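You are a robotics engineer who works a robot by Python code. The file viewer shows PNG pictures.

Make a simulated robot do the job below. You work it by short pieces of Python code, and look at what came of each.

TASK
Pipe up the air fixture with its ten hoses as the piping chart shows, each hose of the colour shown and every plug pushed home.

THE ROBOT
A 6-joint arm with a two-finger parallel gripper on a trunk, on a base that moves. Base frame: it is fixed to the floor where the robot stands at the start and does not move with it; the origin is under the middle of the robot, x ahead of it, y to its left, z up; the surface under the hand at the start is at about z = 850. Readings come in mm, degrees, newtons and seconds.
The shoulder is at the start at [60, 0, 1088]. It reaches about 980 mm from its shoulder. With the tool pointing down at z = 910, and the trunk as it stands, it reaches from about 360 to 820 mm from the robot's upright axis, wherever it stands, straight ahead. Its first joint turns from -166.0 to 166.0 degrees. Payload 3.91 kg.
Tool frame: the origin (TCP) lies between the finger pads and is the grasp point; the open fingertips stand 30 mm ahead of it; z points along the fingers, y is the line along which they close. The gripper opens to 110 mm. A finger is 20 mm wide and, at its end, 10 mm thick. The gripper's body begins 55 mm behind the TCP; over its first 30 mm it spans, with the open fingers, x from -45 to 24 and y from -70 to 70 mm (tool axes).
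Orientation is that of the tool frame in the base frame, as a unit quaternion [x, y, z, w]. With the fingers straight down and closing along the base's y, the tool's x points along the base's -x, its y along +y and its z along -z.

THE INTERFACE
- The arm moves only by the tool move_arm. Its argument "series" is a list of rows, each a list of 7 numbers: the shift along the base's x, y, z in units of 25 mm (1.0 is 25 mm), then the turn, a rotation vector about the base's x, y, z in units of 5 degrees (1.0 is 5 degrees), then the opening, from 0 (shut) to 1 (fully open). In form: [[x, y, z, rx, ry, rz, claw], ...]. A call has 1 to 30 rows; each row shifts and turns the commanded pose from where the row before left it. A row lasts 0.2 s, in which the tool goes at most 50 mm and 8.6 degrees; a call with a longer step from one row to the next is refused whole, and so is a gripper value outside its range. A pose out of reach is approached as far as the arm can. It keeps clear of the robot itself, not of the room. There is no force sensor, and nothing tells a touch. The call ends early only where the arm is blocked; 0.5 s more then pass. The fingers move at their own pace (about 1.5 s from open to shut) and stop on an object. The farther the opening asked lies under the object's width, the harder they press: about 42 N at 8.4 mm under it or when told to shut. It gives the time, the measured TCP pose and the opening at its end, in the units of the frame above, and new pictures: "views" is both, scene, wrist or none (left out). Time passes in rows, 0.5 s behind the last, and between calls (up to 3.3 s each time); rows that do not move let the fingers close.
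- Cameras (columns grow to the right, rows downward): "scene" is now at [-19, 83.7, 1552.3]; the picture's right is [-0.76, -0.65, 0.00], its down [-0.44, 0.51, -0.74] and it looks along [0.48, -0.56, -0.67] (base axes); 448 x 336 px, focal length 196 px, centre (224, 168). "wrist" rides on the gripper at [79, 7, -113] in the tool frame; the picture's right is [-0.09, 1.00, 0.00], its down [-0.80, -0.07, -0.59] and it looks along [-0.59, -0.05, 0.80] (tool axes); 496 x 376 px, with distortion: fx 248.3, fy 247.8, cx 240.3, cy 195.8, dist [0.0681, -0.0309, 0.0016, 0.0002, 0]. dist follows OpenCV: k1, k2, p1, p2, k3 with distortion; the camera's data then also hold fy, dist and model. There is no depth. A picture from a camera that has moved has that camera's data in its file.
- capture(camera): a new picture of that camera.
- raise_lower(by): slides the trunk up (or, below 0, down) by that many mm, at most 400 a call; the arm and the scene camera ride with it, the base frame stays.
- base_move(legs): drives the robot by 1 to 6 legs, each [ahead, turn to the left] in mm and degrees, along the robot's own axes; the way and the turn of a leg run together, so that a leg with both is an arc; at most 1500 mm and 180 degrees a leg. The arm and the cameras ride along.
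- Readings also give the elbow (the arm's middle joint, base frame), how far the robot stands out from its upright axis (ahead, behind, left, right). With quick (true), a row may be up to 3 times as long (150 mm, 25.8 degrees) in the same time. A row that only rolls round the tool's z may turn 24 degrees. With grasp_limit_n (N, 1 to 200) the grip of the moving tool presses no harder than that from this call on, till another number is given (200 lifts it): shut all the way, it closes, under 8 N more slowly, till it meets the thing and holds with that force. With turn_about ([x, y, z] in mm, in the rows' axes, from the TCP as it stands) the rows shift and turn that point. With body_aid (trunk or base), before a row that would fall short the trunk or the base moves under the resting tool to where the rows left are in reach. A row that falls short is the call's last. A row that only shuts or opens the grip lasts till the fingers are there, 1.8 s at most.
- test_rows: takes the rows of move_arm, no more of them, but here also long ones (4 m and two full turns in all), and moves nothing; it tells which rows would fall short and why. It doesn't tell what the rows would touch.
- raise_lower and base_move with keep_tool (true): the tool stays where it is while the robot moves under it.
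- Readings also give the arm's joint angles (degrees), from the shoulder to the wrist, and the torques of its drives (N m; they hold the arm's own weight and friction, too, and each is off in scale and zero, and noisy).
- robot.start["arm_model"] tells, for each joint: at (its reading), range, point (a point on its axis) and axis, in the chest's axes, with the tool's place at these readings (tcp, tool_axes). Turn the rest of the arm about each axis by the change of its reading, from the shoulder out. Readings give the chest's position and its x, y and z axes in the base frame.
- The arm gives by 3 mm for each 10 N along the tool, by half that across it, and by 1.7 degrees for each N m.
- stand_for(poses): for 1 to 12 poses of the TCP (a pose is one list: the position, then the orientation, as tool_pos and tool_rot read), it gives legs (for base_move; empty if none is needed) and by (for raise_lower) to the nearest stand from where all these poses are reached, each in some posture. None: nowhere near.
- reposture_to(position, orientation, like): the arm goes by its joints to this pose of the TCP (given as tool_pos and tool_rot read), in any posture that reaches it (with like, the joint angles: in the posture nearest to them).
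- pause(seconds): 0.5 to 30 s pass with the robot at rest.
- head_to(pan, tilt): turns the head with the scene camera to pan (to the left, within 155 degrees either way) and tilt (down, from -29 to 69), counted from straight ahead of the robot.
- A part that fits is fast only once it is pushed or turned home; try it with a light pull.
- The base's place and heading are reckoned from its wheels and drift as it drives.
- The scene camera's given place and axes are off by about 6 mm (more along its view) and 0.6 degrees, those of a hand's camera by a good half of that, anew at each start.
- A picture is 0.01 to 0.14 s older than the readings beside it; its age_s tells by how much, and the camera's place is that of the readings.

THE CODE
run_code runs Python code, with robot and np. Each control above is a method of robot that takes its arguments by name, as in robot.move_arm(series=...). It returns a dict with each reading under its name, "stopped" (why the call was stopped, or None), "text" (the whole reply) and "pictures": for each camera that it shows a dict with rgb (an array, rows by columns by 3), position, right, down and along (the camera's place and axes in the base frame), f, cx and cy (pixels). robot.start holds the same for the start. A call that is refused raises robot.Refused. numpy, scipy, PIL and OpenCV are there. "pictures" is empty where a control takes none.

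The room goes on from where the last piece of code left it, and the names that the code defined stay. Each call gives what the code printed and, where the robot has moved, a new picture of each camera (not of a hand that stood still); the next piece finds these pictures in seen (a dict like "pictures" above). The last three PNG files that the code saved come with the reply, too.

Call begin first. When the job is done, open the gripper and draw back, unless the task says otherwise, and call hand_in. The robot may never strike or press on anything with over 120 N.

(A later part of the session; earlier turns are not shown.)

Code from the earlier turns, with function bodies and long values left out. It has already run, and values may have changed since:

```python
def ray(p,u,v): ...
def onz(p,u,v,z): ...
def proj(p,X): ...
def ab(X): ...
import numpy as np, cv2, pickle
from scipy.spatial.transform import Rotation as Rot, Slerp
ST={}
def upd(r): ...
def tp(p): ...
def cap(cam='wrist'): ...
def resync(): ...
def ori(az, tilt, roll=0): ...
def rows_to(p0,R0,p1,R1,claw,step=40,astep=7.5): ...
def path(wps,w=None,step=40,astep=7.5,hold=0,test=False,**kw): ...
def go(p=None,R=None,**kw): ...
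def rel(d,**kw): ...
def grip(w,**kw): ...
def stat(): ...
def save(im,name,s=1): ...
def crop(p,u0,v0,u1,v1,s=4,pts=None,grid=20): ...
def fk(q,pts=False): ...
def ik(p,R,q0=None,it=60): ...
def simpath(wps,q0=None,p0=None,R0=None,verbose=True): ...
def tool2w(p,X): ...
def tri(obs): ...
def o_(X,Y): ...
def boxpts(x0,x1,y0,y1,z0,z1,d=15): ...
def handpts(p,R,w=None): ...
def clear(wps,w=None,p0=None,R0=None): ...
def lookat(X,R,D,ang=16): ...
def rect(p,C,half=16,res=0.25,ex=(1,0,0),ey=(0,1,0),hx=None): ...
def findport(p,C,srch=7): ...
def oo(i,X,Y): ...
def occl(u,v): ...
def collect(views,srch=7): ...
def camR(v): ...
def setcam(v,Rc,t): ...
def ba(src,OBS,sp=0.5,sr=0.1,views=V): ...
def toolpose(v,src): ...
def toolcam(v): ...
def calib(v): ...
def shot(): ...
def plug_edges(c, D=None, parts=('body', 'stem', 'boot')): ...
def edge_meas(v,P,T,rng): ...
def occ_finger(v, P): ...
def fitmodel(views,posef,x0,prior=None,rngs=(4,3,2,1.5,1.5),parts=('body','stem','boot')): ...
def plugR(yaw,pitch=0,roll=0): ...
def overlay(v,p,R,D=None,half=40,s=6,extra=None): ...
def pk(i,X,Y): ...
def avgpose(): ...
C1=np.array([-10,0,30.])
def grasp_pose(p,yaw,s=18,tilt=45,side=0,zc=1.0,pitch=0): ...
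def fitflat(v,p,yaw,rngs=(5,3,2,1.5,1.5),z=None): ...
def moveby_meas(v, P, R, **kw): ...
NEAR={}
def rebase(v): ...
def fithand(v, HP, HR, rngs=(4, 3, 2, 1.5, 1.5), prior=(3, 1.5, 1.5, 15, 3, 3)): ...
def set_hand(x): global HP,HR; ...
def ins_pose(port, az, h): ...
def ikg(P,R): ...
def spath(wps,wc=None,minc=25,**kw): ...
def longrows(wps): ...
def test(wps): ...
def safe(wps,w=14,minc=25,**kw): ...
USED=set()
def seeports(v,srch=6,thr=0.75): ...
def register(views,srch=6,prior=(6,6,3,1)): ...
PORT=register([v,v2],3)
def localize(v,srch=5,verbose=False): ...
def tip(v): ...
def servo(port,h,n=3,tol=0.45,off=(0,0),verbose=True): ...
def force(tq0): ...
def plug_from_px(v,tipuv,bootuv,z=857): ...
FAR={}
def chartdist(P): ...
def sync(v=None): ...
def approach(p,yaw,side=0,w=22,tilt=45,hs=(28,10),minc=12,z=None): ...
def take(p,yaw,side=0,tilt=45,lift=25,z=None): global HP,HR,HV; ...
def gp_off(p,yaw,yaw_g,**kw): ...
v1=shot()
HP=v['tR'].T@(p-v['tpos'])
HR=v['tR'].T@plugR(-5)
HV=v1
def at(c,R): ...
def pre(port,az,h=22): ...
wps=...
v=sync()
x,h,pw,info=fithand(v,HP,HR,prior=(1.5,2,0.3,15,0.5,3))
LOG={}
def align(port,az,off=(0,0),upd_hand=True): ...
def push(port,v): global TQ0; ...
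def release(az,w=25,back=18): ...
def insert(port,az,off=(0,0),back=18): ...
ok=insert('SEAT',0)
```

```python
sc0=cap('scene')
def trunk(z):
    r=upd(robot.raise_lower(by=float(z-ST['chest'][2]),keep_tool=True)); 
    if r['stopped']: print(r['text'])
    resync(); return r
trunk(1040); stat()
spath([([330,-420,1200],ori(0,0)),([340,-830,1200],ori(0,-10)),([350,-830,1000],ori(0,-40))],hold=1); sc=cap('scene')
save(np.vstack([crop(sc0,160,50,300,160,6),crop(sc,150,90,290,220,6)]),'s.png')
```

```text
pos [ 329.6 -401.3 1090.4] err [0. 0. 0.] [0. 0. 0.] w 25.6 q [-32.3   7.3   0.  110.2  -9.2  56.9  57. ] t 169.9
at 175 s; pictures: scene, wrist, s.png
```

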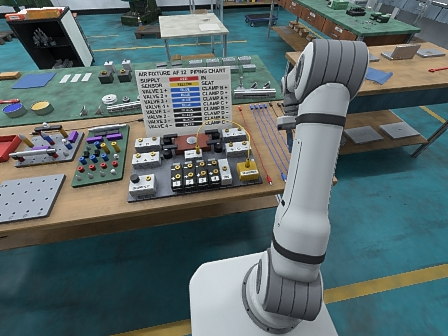

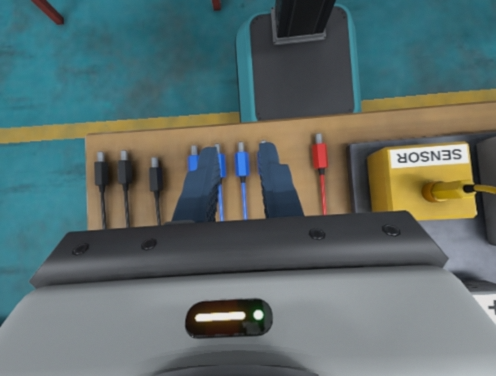

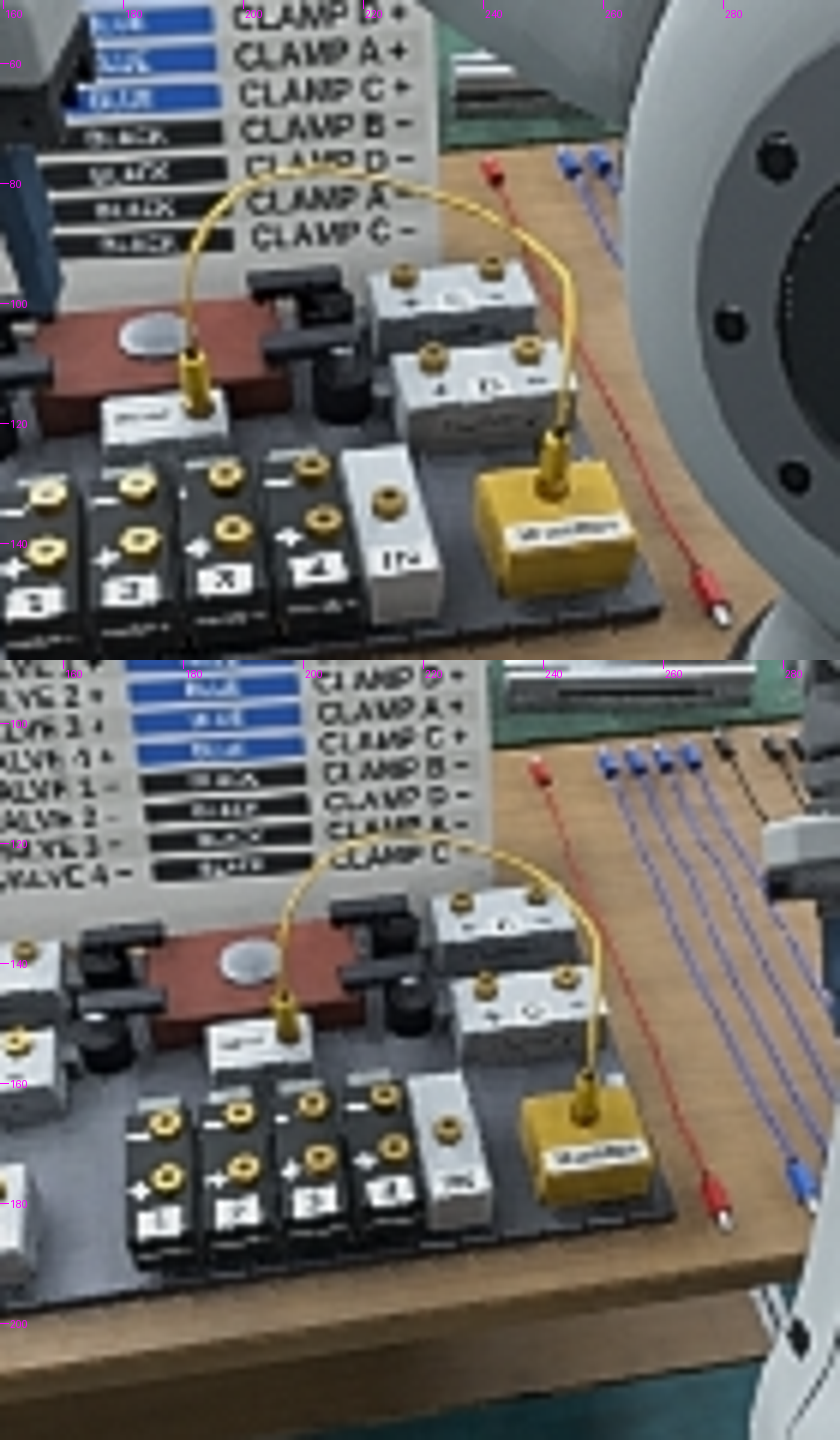

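```python
def curve3d(pa,A_,pb,B_):
    B_=np.array(B_,float); t=np.linspace(0,len(B_)-1,200); Bd=np.c_[np.interp(t,range(len(B_)),B_[:,0]),np.interp(t,range(len(B_)),B_[:,1])]
    rb=[ray(pb,*b) for b in Bd]; out=[]
    for i,a in enumerate(A_):
        o,d=ray(pa,*a); fr=i/(len(A_)-1)
        e=[abs((ob-o)@np.cross(d,db))/np.linalg.norm(np.cross(d,db))+8*abs(j/199-fr) for j,(ob,db) in enumerate(rb)]
        out.append(tri([(pa,*a),(pb,*Bd[int(np.argmin(e))])])[0])
    return np.array(out)
A_=[(160+x/6-.5,50+y/6-.5) for x,y in[(193,352),(193,250),(240,190),(320,168),(410,186),(500,220),(570,275),(556,430)]]
B_=[(150+x/6-.5,90+(y-660)/6-.5) for x,y in[(284,995),(291,910),(330,858),(400,835),(480,846),(545,880),(597,935),(589,1075)]]
print(curve3d(sc0,A_,sc,B_))
print(np.linalg.norm(FAR['b1'][0]-NEAR['b1'][0])-70, np.linalg.norm(FAR['red'][0]-NEAR['red'][0])-70)
```

```text
[[ 489.9 -478.1  923.1]
 [ 432.9 -485.6 1016.6]
 [ 518.7 -516.1 1002.9]
 [ 548.4 -565.2  997.3]
 [ 559.8 -620.6  976.5]
 [ 515.7 -666.1  973.5]
 [ 371.6 -661.8 1019.9]
 [ 484.  -706.   842.1]]
465.19743642448 465.61458955284763
at 175 s; pictures: none, as the robot has not moved
```

```python
spath([([470,-820,1080],ori(0,-10)),([480,-760,1040],ori(90,25))],hold=2,w=100,wc=100); va=shot()
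spath([([480,-720,1130],ori(90,0)),([480,-570,1150],ori(90,-15))],hold=2); vb=shot()
save(np.vstack([crop(x,0,0,496,230,3,grid=50) for x in(va,vb)]),'w.png')
```

```text
at 181 s; pictures: scene, wrist, w.png
```

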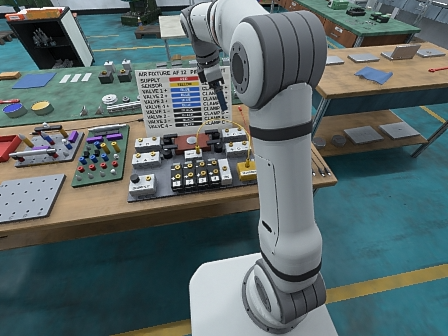

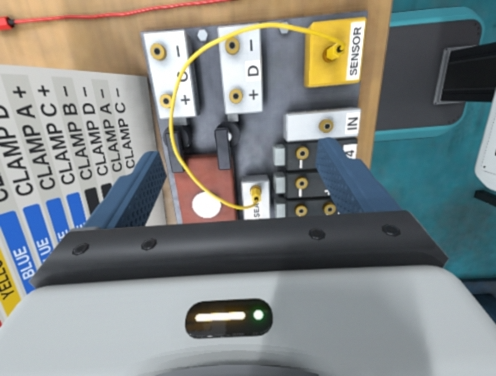

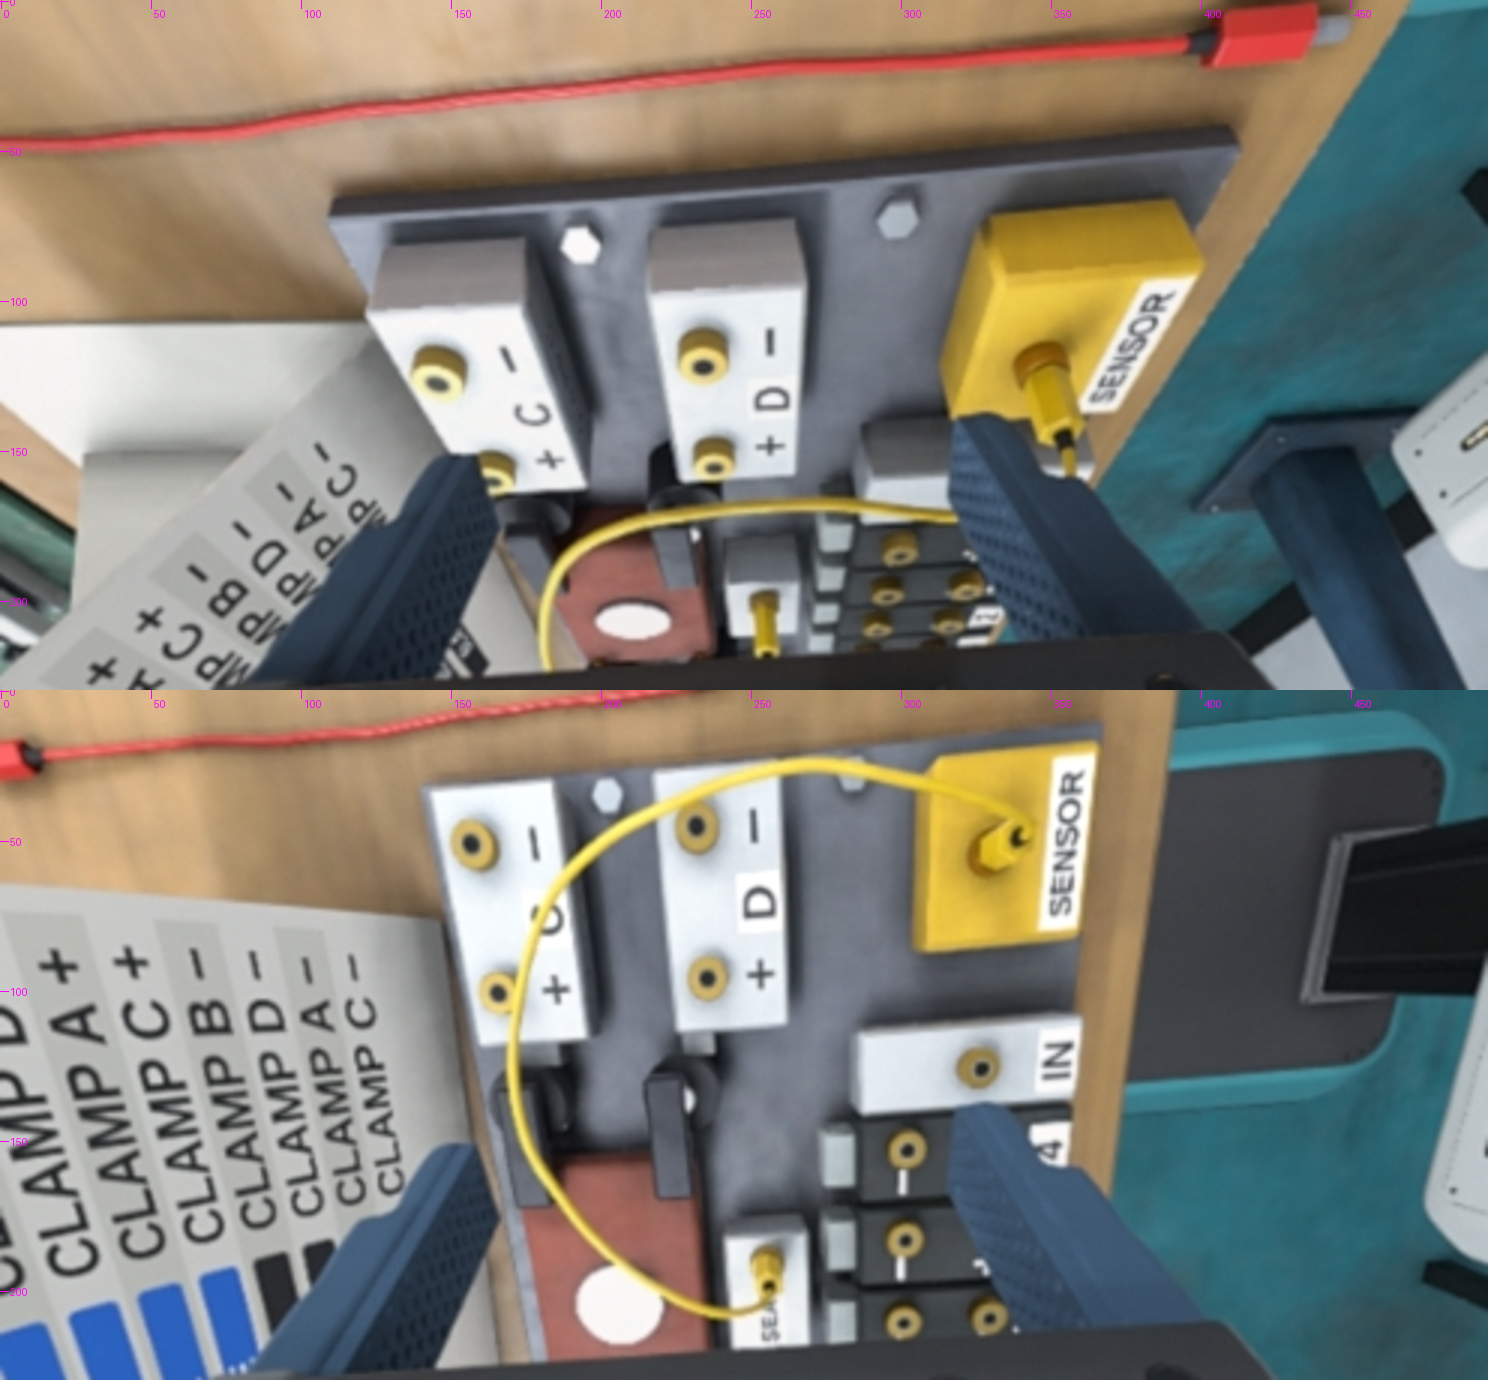

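```python
for k in NEAR: NEAR[k]=(NEAR[k][0]+[2,0,0],NEAR[k][1])
p,yaw=NEAR['b1']; P_,R_=grasp_pose(p,yaw,side=-1.5)
spath([([450,-800,1130],ori(60,0)),([360,-830,1050],ori(0,-30)),(P_+[0,0,60],R_)],w=21.5,wc=100,hold=1); sync()
p,yaw,v=approach(p,yaw,side=-1.4,w=21.5)
save(take(p,yaw,side=-1.4),'w.png')
```

```text
h 28 d [-1.7 -0.9  0. ] -0.3 65 0.16
  h 10 d [ 0.5 -0.2  0. ] 0.4 61 0.15
  corner 1.4 dtq [-0.5 -0.7  0.1  0.2  0.1  0.2  0. ] HP [ 8.  -1.2 40. ] 67 0.15
  w 14.6 inhand [ 0.1 -1.5  0.1 -1.8 -0.1 -1.3] 50 0.17
  w 14.6 lifted [-0.  -0.4 -0.1 -1.   0.1 -1.2] 51 0.22 HP [ 8.   0.3 40.1]
at 191 s; pictures: scene, wrist, w.png
```

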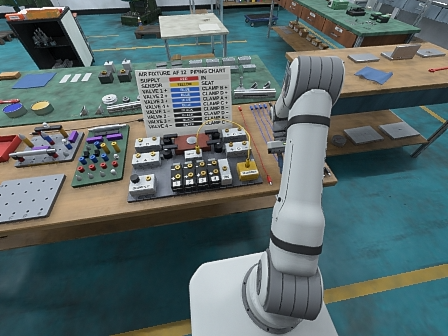

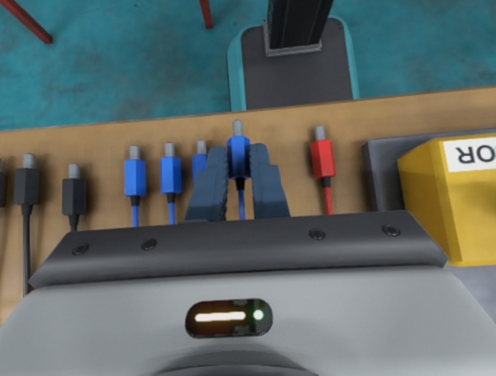

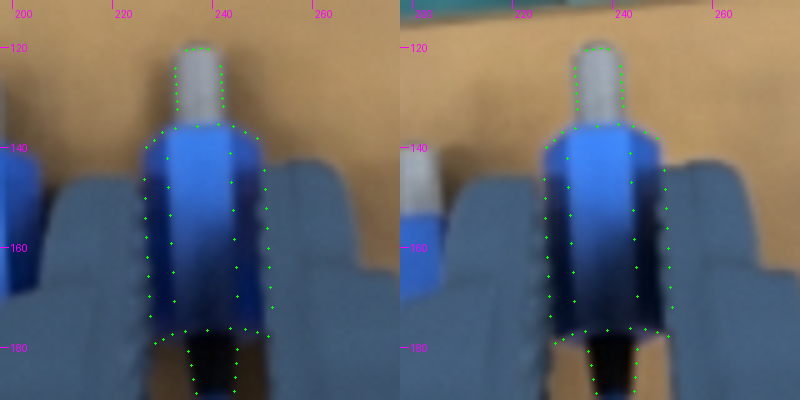

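```python
def square_hand():
    global HP,HR
    xa=HR[:,0].copy(); xa[1]=0; xa/=np.linalg.norm(xa); rv=np.cross(HR[:,0],xa); HR=Rot.from_rotvec(rv).as_matrix()@HR; HP=np.array([HP[0],np.clip(HP[1],-0.4,0.3),HP[2]])
square_hand()
spath([at([320,-810,1000],ori(0,-30)),at([350,-820,1120],ori(0,0))],step=25,hold=2); s1=cap('scene')
spath([at([480,-770,1080],ori(40,30)),at([590,-720,990],ori(75,45)),at([590,-660,965],ori(75,45))],step=25,astep=6,hold=2); s2=cap('scene'); v=sync(); stat()
save(np.hstack([crop(s,180,70,320,200,5) for s in(s1,s2)]),'s.png')
```

```text
pos [ 586.3 -682.6 1000.1] err [-0.1 -0.5 -0.2] [ 0.   0.  -0.1] w 14.6 q [  18.    45.4    0.    73.7   47.8   72.2 -113.1] t 198.1
at 198 s; pictures: scene, wrist, s.png
```

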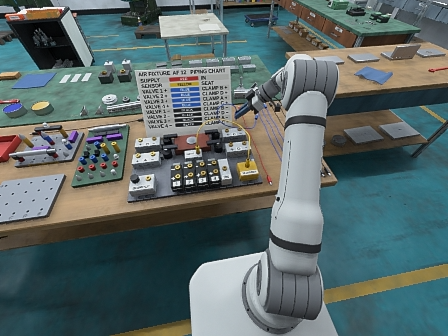

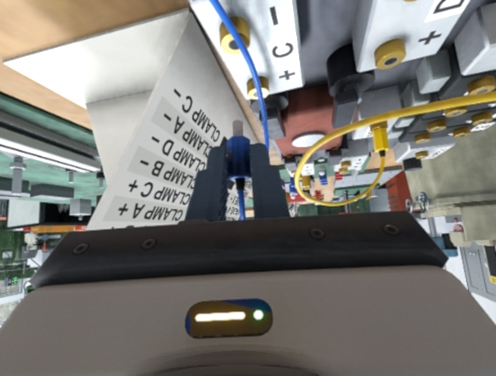

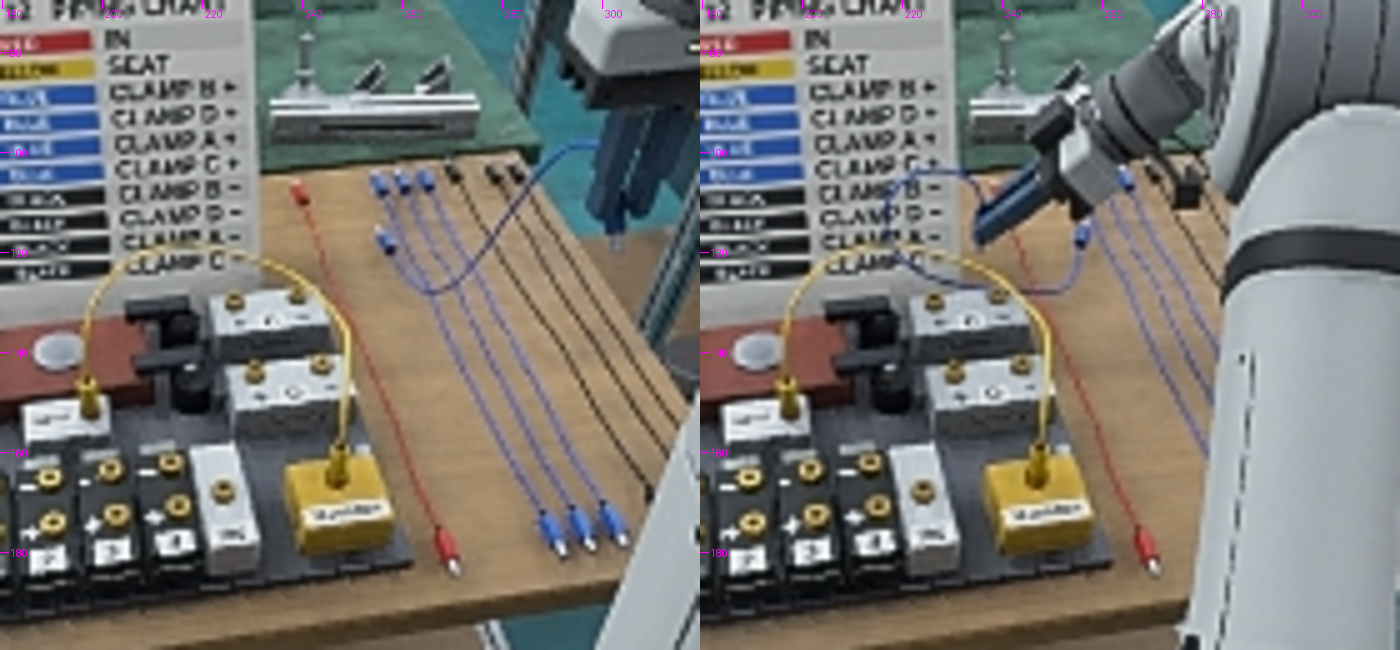

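```python
spath([at([540,-700,1040],ori(50,35)),at([490,-660,1050],ori(0,20))],step=25,astep=6,hold=1); s1=cap('scene'); v1=shot()
trunk(865)
spath([at([540,-625,1020],ori(0,40)),ins_pose(PORT['C+'],0,65)],step=20,astep=6,hold=2); s2=cap('scene'); v=sync(); stat()
save(np.hstack([crop(s1,180,70,320,200,5),crop(s2,180,30,320,160,5)]),'s.png'); save(v1,'w.png',1.5)
```

```text
pos [ 563.6 -617.9 1023. ] err [0.1 0.2 0.4] [-0.   0.1  0. ] w 14.6 q [-0.3 12.8  0.  95.3 -0.5 26.8  0.8] t 206.4
at 206 s; pictures: scene, wrist, s.png, w.png
```

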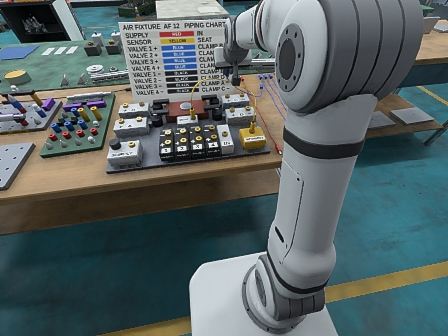

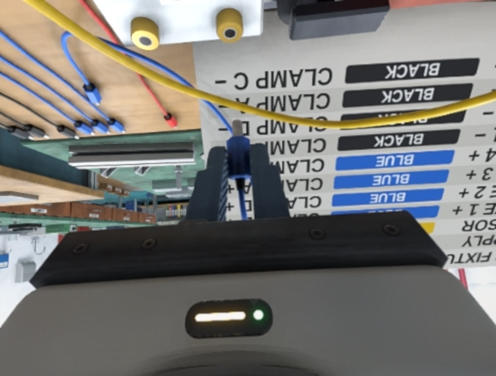

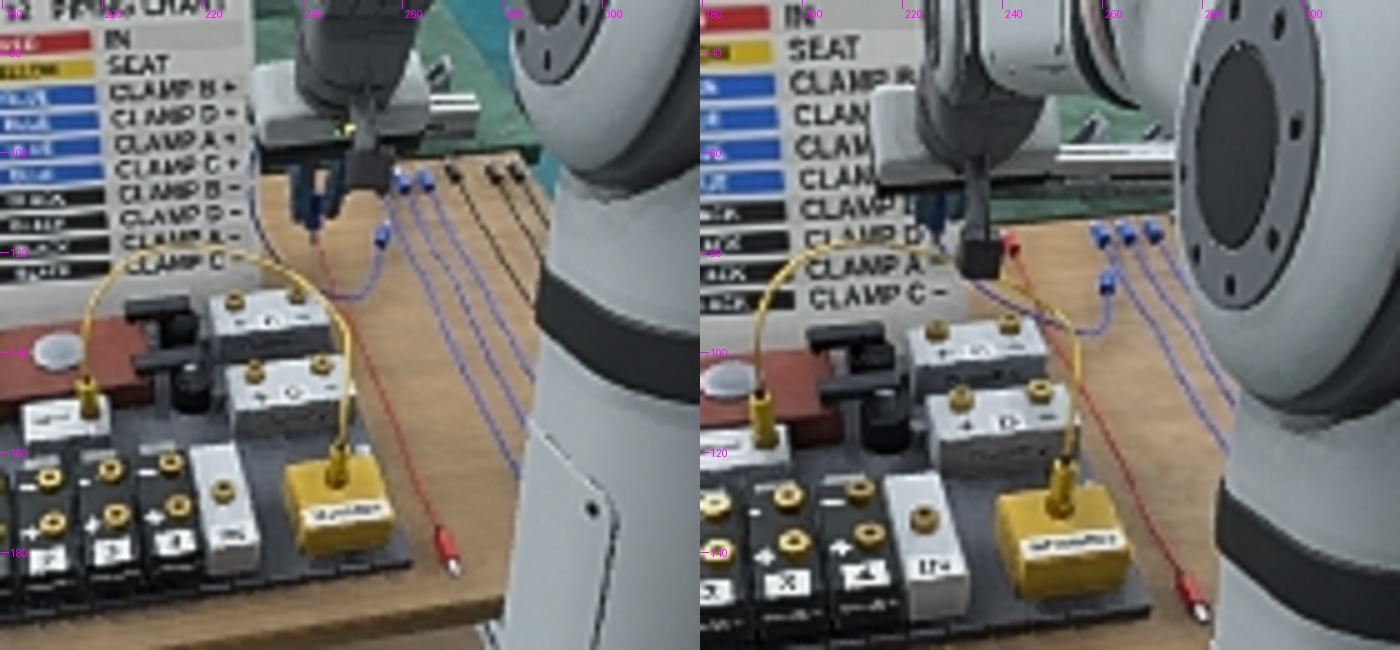

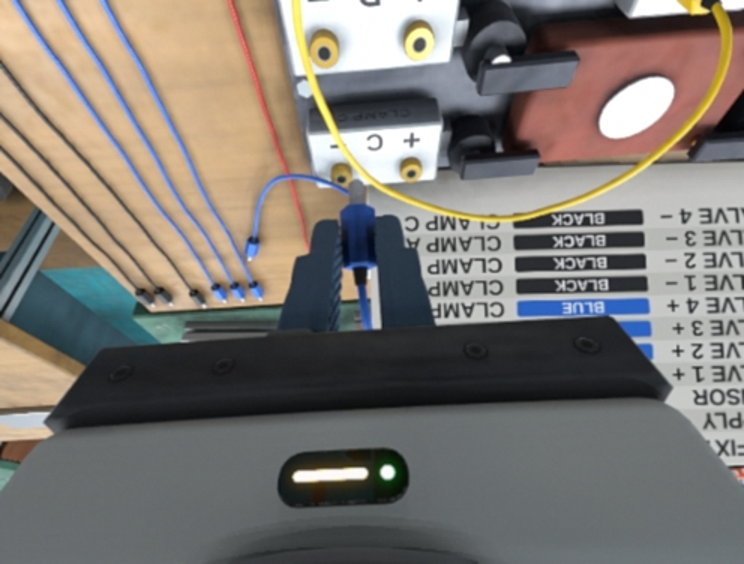

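```python
v=align('C+',0); save(crop(v,140,40,340,220,4,proj(v,PORT['C+'])),'w.png')
```

```text
hand [ 0.1  0.2  0.   1.6 -0.2 -0.5] 44 0.33
  aligned [ 0.1 -0.3  2.8] ['C+']
at 210 s; pictures: scene, wrist, w.png
```

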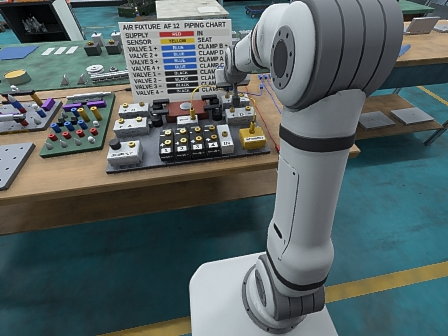

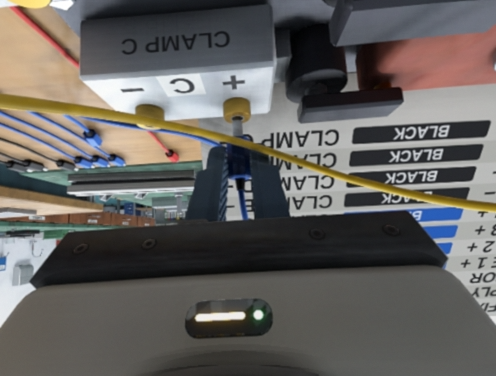

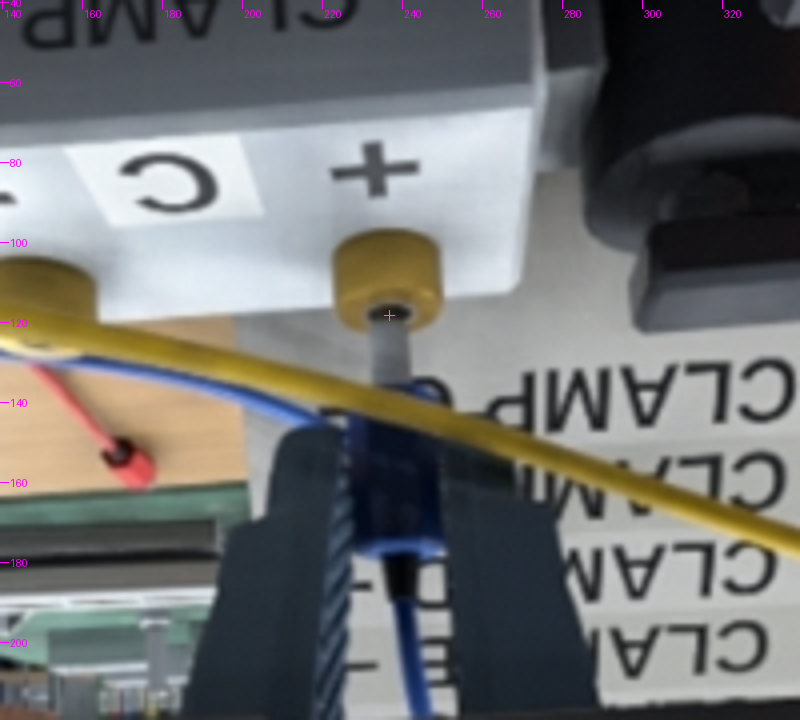

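```python
ok,ims=push('C+',v); print(ok)
if ok:
    ims.append(release(0,back=14))
    spath([(ST['cpos']+[-25,0,50],None,15),(ST['cpos']+[-60,-20,110],ori(0,30))],hold=1)
    trunk(1040); spath([([480,-760,1160],ori(0,0))],hold=1); sc=cap('scene'); save(crop(sc,180,70,320,200,6),'s.png')
save(np.hstack(ims),'w.png')
```

```text
push [(-0.3, 0), (-1.1, 2), (-2.7, 4), (-3.4, 5), (-6.0, 7), (-7.0, 9), (-7.6, 12), (-11.4, 10), (-12.2, 12), (-12.2, 18), (-12.2, 22)] xy [0.2 0. ]
  pull [  0.1   0.  -12.2] [ 1.9 -1.  -4.6]
True
at 226 s; pictures: scene, wrist, s.png, w.png
```

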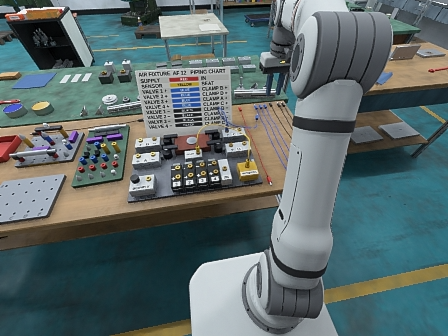

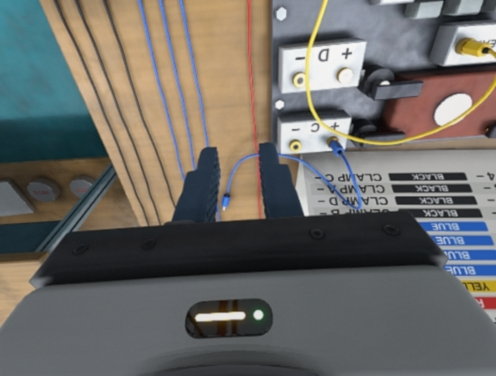

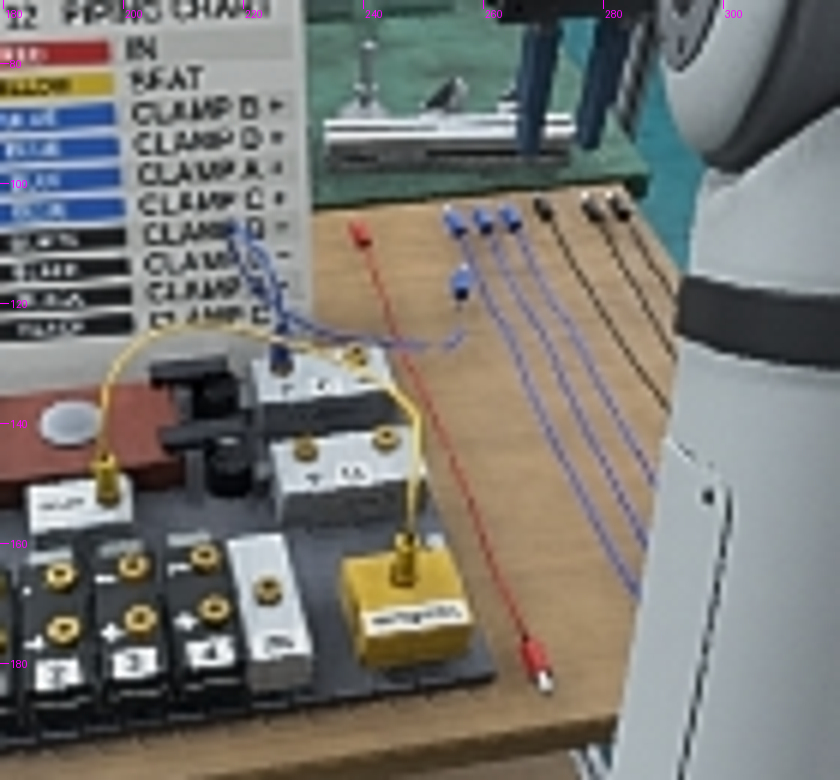

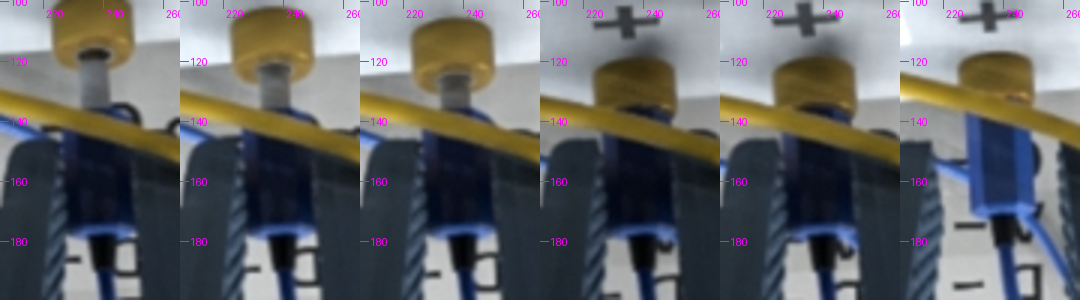

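```python
g=onz(sc,180+461/6-.5,70+284/6-.5,857); print(g)
P_,R_=grasp_pose(g+[14,0,0],0)
spath([([500,-850,1130],ori(-90,-10)),([580,-860,1080],ori(-165,-35)),(P_+[-35,-10,80],R_)],w=26,hold=2); v=sync(); save(crop(v,140,40,340,220,5),'w.png')
```

```text
[ 723.3 -813.4  857. ]
at 234 s; pictures: scene, wrist, w.png
```

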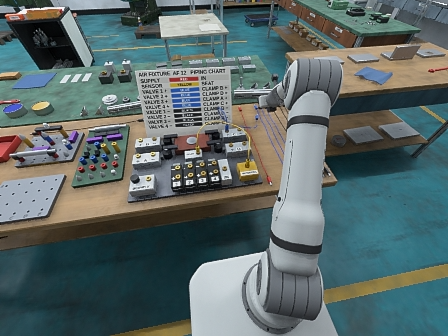

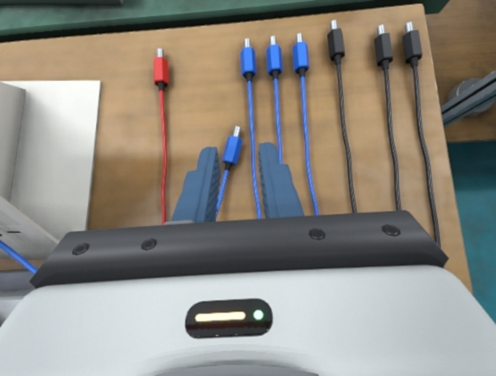

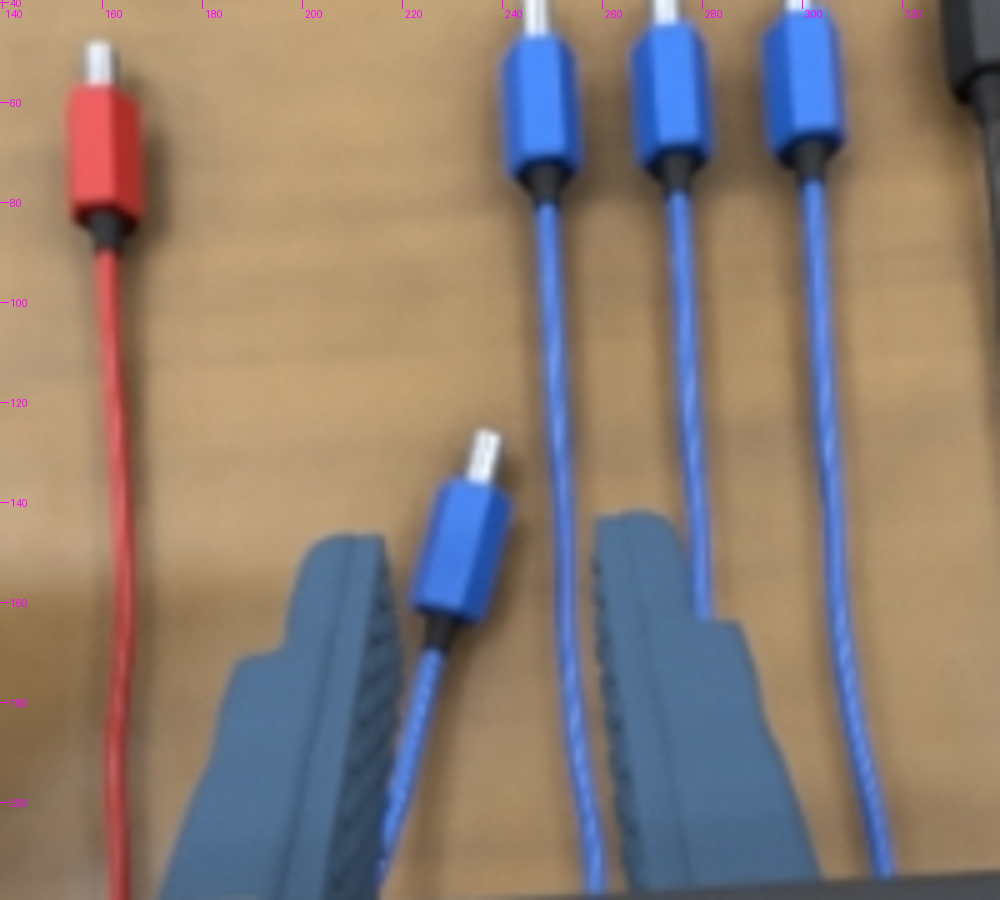

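```python
def best_yaw(p,yaw,lim=167):
    for d in range(0,30):
        P_,R_=gp_off(p,yaw,yaw+d); ok=True; q=ST['q']
        for h in(28,0):
            q,m,e,j=simpath([(P_+[0,0,h],R_)],verbose=False); ok&=(abs(q[6])<lim and e<1)
        if ok: return yaw+d
def take2(p,yaw,yg=None,w=23,side=0,lift=25,z=None,minc=12):
    global HP,HR,HV
    if yg is None: yg=yaw
    dy=yg-yaw
    for h in(28,10):
        P_,R_=gp_off(p,yaw,yaw+dy,side=side); spath([(P_+[0,0,h],R_)],step=12,w=w,wc=w,hold=2,minc=minc); v=sync()
        p2,yaw2,info=fitflat(v,p,yaw,(3,2,1.5,1.5),z=z); print('  h',h,'d',p2-p,round(yaw2-yaw,1),info['n'],info['med'])
        if info['n']<20 or info['med']>0.5 or np.linalg.norm(p2-p)>4.5: save(overlay(v,p2,plugR(yaw2)),'w.png'); raise RuntimeError('bad fit')
        if dy: dy=yg-yaw2
        p,yaw=p2,yaw2
    P_,R_=gp_off(p,yaw,yaw+dy,side=side); tq0=ST['tq'].copy(); go(P_,R_,step=5,hold=2)
    for i in range(3):
        v=shot(); cz=(v['tpos']+v['tR']@C1)[2]-(p[2]-7)
        if cz<1.7 or abs(ST['tq'][5]-tq0[5])>0.5: break
        rel([0,0,-(cz-0.9)],hold=1)
    p3,yaw3,info=fitflat(v,p,yaw,(3,2,1.5,1.5),z=z); yt=np.degrees(np.arctan2(-v['tR'][0,1],v['tR'][1,1]))+180
    c=p3-plugR(yaw3)[:,0]*16+plugR(yt)[:,0]*16
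    HP=v['tR'].T@(c-v['tpos']); HP[1]=0; HR=v['tR'].T@plugR(yt)
    print('  corner',round(cz,1),'dtq',ST['tq']-tq0,'HP',HP,info['n'],info['med'])
    grip(0); upd(robot.pause(seconds=0.5)); v1=shot()
    x,h,pw,info=fithand(v1,HP,HR,prior=(1.5,1,0.3,15,0.5,2)); print('  w',ST['w'],'inhand',x,info['n'],info['med'])
    set_hand(x); square_hand(); rel([0,0,lift],step=10,hold=1); v2=shot(); HV=v2
    x,h,pw,info=fithand(v2,HP,HR,prior=(1.5,1,0.3,15,0.5,2)); print('  w',ST['w'],'lifted',x,info['n'],info['med'],'HP',HP)
    save(np.hstack([overlay(a,a['tpos']+a['tR']@HP,a['tR']@HR,s=5) for a in(v1,v2)]),'w.png')
p,yaw,L=plug_from_px(v,(237.3,125.3),(226.3,169)); p,yaw,info=fitflat(v,p,yaw,(3,2,1.5,1.5)); print(p,yaw,L,info)
yg=best_yaw(p,yaw); print(yg)
take2(p,yaw,yg,side=0.8)
```

```text
[ 735.8 -815.5  857. ] -16.82818473062465 47.41800926448727 {'n': 69, 'med': 0.15, 'sd': array([0.1, 0.1, 0.4])}
-11.828184730624649
UNSAFE: margin 6 err 0.2 jump 29 [(66, 879)] every row is in reach
  wp [ 704.9 -806.8  907.3] q [ 13.8  52.5   0.   75.9  12.6   6.8 165.9] margin 6 err 0.2 jump 29
Traceback (most recent call last):
  File "code51", line 34, in <module>
    take2(p,yaw,yg,side=0.8)
    ~~~~~^^^^^^^^^^^^^^^^^^^
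  File "code51", line 13, in take2
    P_,R_=gp_off(p,yaw,yaw+dy,side=side); spath([(P_+[0,0,h],R_)],step=12,w=w,wc=w,hold=2,minc=minc); v=sync()
                                          ~~~~~^^^^^^^^^^^^^^^^^^^^^^^^^^^^^^^^^^^^^^^^^^^^^^^^^^^^^
  File "code28", line 11, in spath
    safe(wps,ST['w'] if wc is None else wc,minc); r=path(wps,**kw)
    ~~~~^^^^^^^^^^^^^^^^^^^^^^^^^^^^^^^^^^^^^^^^
  File "code30", line 5, in safe
    print('UNSAFE: margin %.0f err %.1f jump %.0f'%(m,e,j),c,t); simpath(wps); raise RuntimeError('unsafe')
                                                                               ^^^^^^^^^^^^^^^^^^^^^^^^^^^^
RuntimeError: unsafe
at 234 s; pictures: scene, wrist
```

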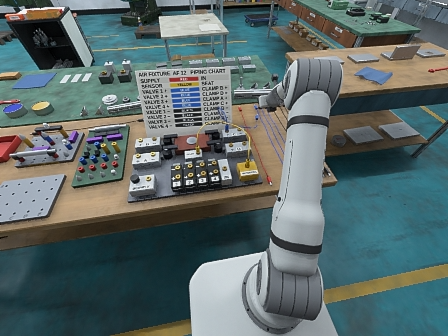

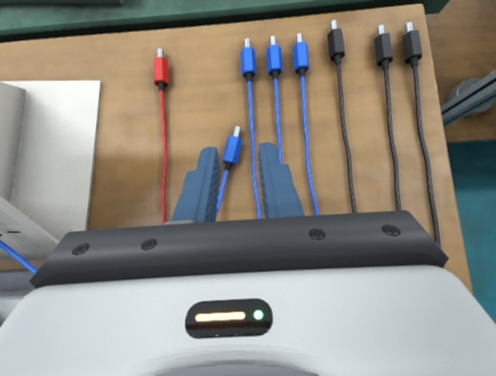

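```python
trunk(900); v=sync(); p,yaw,info=fitflat(v,p,yaw,(3,2,1.5,1.5))
yg=best_yaw(p,yaw); print(p,yaw,yg)
take2(p,yaw,yg,side=0.8); stat()
```

```text
[ 736.7 -815.1  857. ] -17.005030967036237 -9.005030967036237
  h 28 d [-0.  -0.8  0. ] -0.8 58 0.13
  h 10 d [-0.1  0.2  0. ] -0.2 64 0.2
  corner 2.7 dtq [-1.4  3.1 -0.1  2.3  0.1  0.7  0.1] HP [ 6.   0.  39.9] 59 0.2
  w 14.5 inhand [ 1.5 -0.1  0.1 -2.7 -0.2 -0.1] 42 0.19
  w 14.5 lifted [-0.1 -0.   0.1  1.  -0.4 -0.7] 44 0.22 HP [ 7.1  0.1 41. ]
pos [ 705.2 -807.4  903.6] err [-0.3  0.1  1.2] [-0.2  0.3  0.3] w 14.5 q [ 14.5  43.2   0.   71.5  11.   21.  165.4] t 242.9
at 243 s; pictures: scene, wrist, w.png
```

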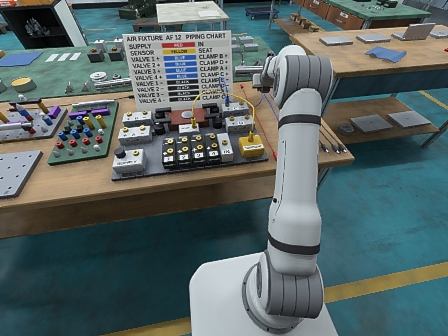

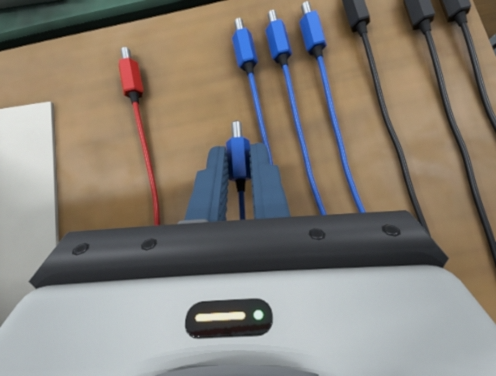

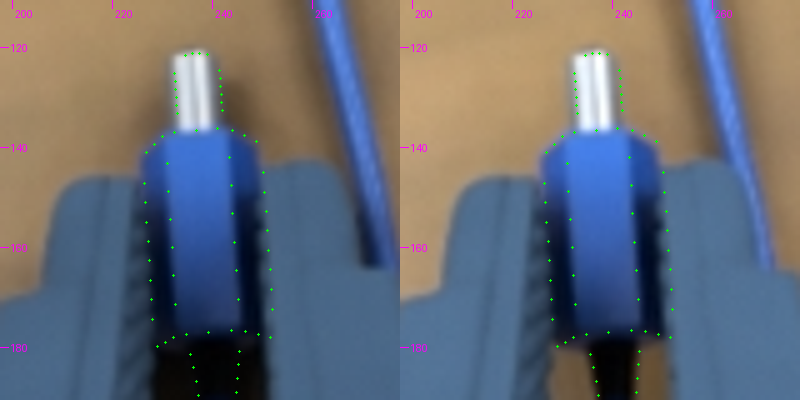

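```python
spath([at([680,-810,970],ori(-170,-35))],step=25); trunk(1040)
spath([at([590,-760,1100],ori(-130,-25)),at([500,-640,1180],ori(-70,-10)),at([400,-540,1150],ori(-10,10))],step=25,astep=6,hold=2); s1=cap('scene'); v1=shot()
spath([at([380,-530,1060],ori(0,10))],step=25); trunk(865); s2=cap('scene')
wps=[at([365,-530,1000],ori(10,30)),pre('4+',15,40)]; simpath(wps)
spath(wps,step=20,astep=6,hold=2); v=sync(); s3=cap('scene')
save(np.hstack([crop(s1,160,60,280,190,4),crop(s2,160,30,280,160,4),crop(s3,160,30,280,160,4)]),'s.png')
```

```text
wp [ 350.9 -532.6 1039.1] q [-12.2 -11.2   0.  115.1  -1.5  46.1   2.8] margin 32 err 0.0 jump 9
  wp [ 324.1 -536.2  999.2] q [-10.2 -19.1   0.  133.1   9.5  21.3 -12.3] margin 14 err 0.1 jump 9
at 260 s; pictures: scene, wrist, s.png
```

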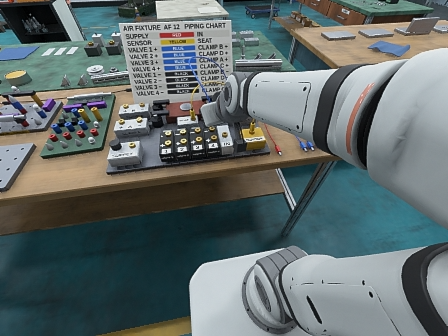

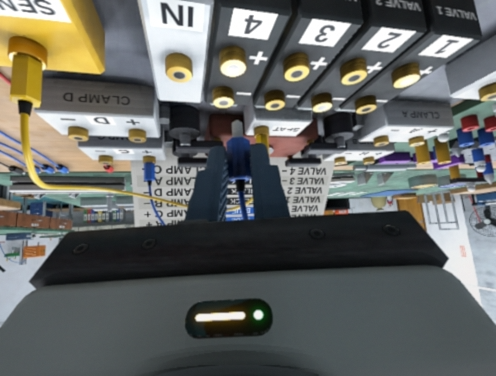

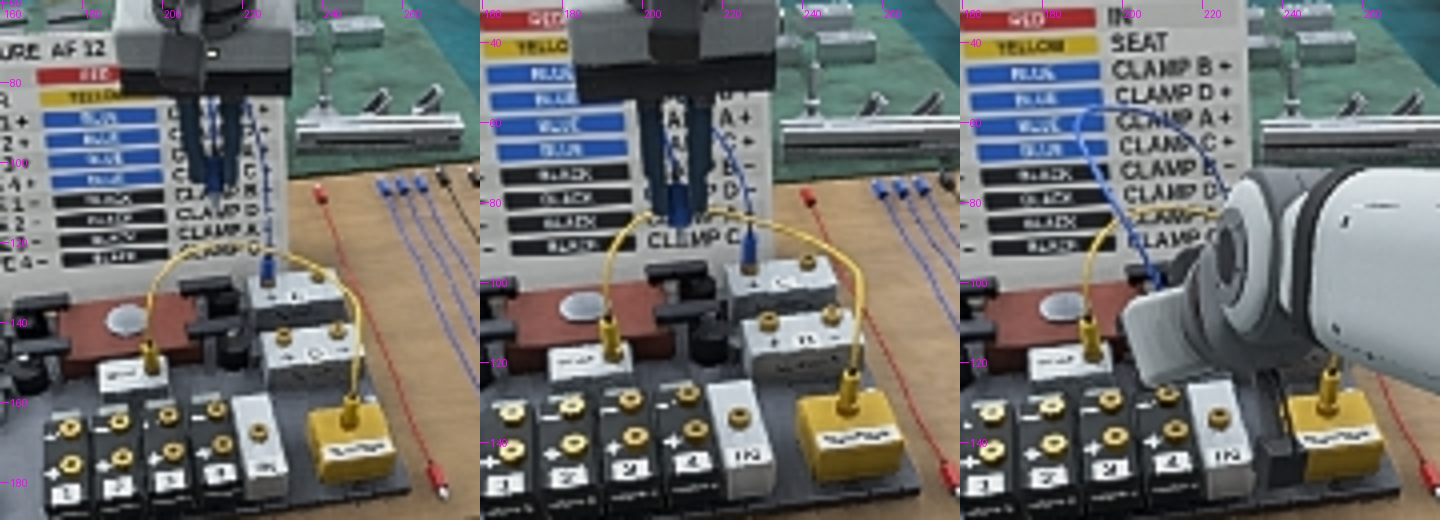

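```python
ok=insert('4+',15,back=14); print(ok)
if ok:
    spath([(ST['cpos']+[0,0,45],ori(15,25),15),([320,-600,1060],ori(10,5))],hold=1); trunk(1040)
    spath([([400,-700,1150],ori(40,0)),([470,-560,1200],ori(90,-15))],w=100,wc=100,hold=2); v=shot(); sc=cap('scene')
    save(crop(v,60,0,440,230,3,grid=50),'s.png')
```

```text
hand [-0.5  0.3 -0.   3.7  0.1 -0.7] 41 0.33
  aligned [ 0.1 -0.4  1.9] ['3-', '1+', '2+', '3+', 'IN']
  BLOCKED at [ 1.4  0.7 -1.1] [ 3.5  1.3 12.1]
  push [(0.2, 2), (-0.1, 5), (-0.6, 8), (-1.1, 12)] xy [1.4 0.7]
NOT SEATED
False
at 267 s; pictures: scene, wrist, w.png
```

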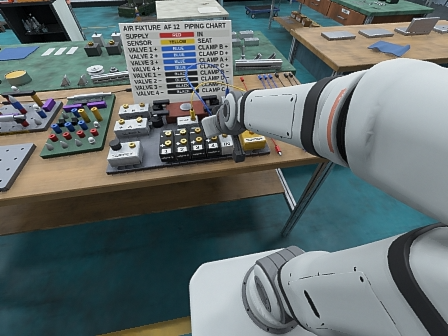

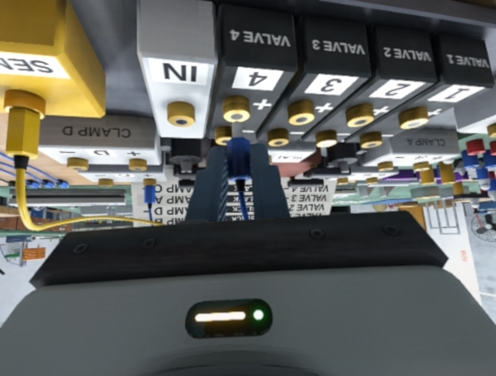

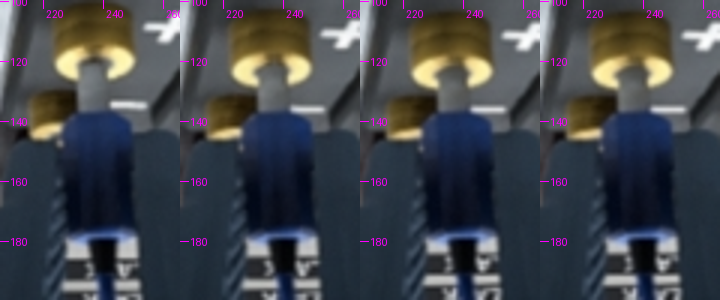

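```python
v=servo('4+',2.5,off=(1.6,0.7)); x,h,pw,info=fithand(v,HP,HR,prior=(1.0,1,0.1,10,0.3,2)); print(x,info)
ok,ims=push('4+',v); print(ok)
if ok: ims.append(release(15,back=14))
else: rel([0,0,5])
save(np.hstack(ims),'w.png')
```

```text
loc [0.71, 0.14, 0.09, 0.1, -0.01, -0.04] ['3-', '1+', '2+', '3+', '4+', 'IN'] 0.19
tip-port [0.7 0.2 5. ] axis [-0.2 -0.2] tq [-0.8 -3.8  0.  -9.1  0.2 -0.9 -0.1]
tip-port [1.8 0.2 2. ] axis [-0.2 -0.2] tq [-0.5 -4.2  0.1 -9.   0.2 -0.8 -0.1]
tip-port [0.9 1.3 3. ] axis [-0.2 -0.2] tq [-0.7 -4.4  0.2 -9.2  0.2 -0.7 -0.1]
tip-port [1.7 0.2 2.7] axis [-0.3 -0.2] tq [-0.3 -3.8 -0.1 -9.3  0.1 -0.7 -0. ]
[-0.   0.7 -0.   5.   0.2  1.3] {'n': 43, 'med': 0.18, 'sd': array([0.1, 0.1, 0.1, 1.7, 0.4, 0.3])}
  push [(0.6, 1), (-1.9, 1), (-3.2, 4), (-5.2, 4), (-6.4, 6), (-7.4, 9), (-8.1, 11), (-11.4, 11), (-12.5, 12), (-12.5, 19), (-12.6, 24)] xy [1.6 0.7]
  pull [  1.7   0.7 -12.7] [ 0.8 -1.  -9. ]
True
at 278 s; pictures: scene, wrist, w.png
```

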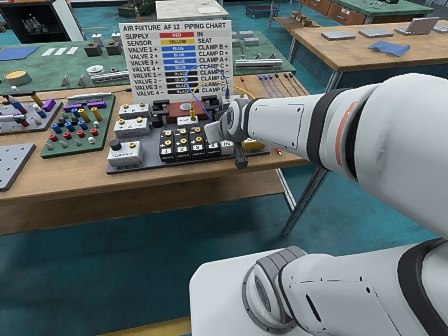

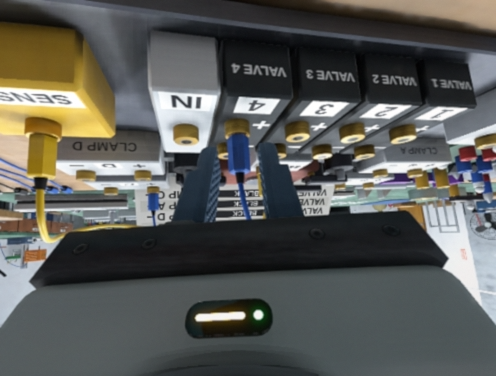

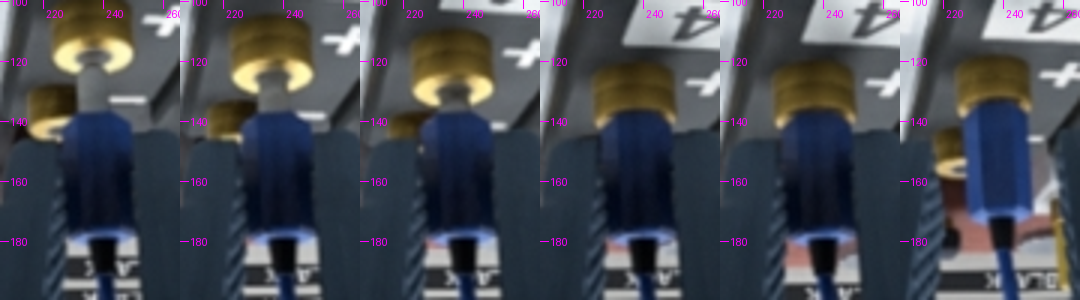

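```python
def insert(port,az,off=(0,0),back=18):
    v=align(port,az,off); off=np.array(off,float)
    for k in range(3):
        ok,ims=push(port,v)
        if ok or LASTT[2]<-3.5: break
        d=LASTT[:2]-off
        if np.linalg.norm(d)<0.7: break
        off=off+d*1.1; rel([0,0,3]); print('  retry with',off); v=servo(port,2.5,n=2,off=off,verbose=False)
    if ok: ims.append(release(az,back=back))
    else: rel([0,0,6]); print('NOT SEATED')
    save(np.hstack(ims),'w.png'); return ok
def push(port,v):
    global TQ0,LASTT
    TQ0=ST['tq'].copy(); h=(tip(v)-PORT[port])[2]; hc=h; ims=[crop(v,206,100,266,200,3)]; tr=[]; ok=False
    for i in range(16):
        d=2.2 if hc>-6 else 2.6
        rel([0,0,-d]); hc-=d; v,O=localize(shot()); F=force(TQ0); t=tip(v)-PORT[port]; tr.append((round(float(t[2]),1),int(round(F[2]))))
        if i in(1,3): ims.append(crop(v,206,100,266,200,3))
        if t[2]>-3.5 and F[2]>9: print('  BLOCKED at',t,F); break
        if F[2]>30: print('  HIGH FORCE',t,F); ok=t[2]<-11; break
        if t[2]<-11.0 and F[2]>19 and tr[-1][0]>tr[-2][0]-0.7: ok=True; break
    LASTT=t
    print('  push',tr,'xy',t[:2]); ims.append(crop(v,206,100,266,200,3)); LOG[port]=tr
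    rel([0,0,t[2]-hc+0.4],step=5,hold=1)
    if ok:
        USED.add(port); rel([0,0,2.2],hold=1); v,O=localize(shot()); F=force(TQ0); t2=tip(v)-PORT[port]; print('  pull',t2,F)
        ims.append(crop(v,206,100,266,200,3)); ok=t2[2]<t[2]+1.2; rel([0,0,-2.6])
    return ok,ims
spath([(ST['cpos']+[0,0,45],ori(15,25),15),([320,-600,1060],ori(10,5))],hold=1); trunk(1100)
spath([([400,-700,1150],ori(40,0)),([450,-560,1220],ori(90,-15))],w=100,wc=100,hold=2); v=shot(); sc=cap('scene')
save(crop(v,60,0,440,230,3,grid=50),'s.png')
```

```text
at 286 s; pictures: scene, wrist, s.png
```

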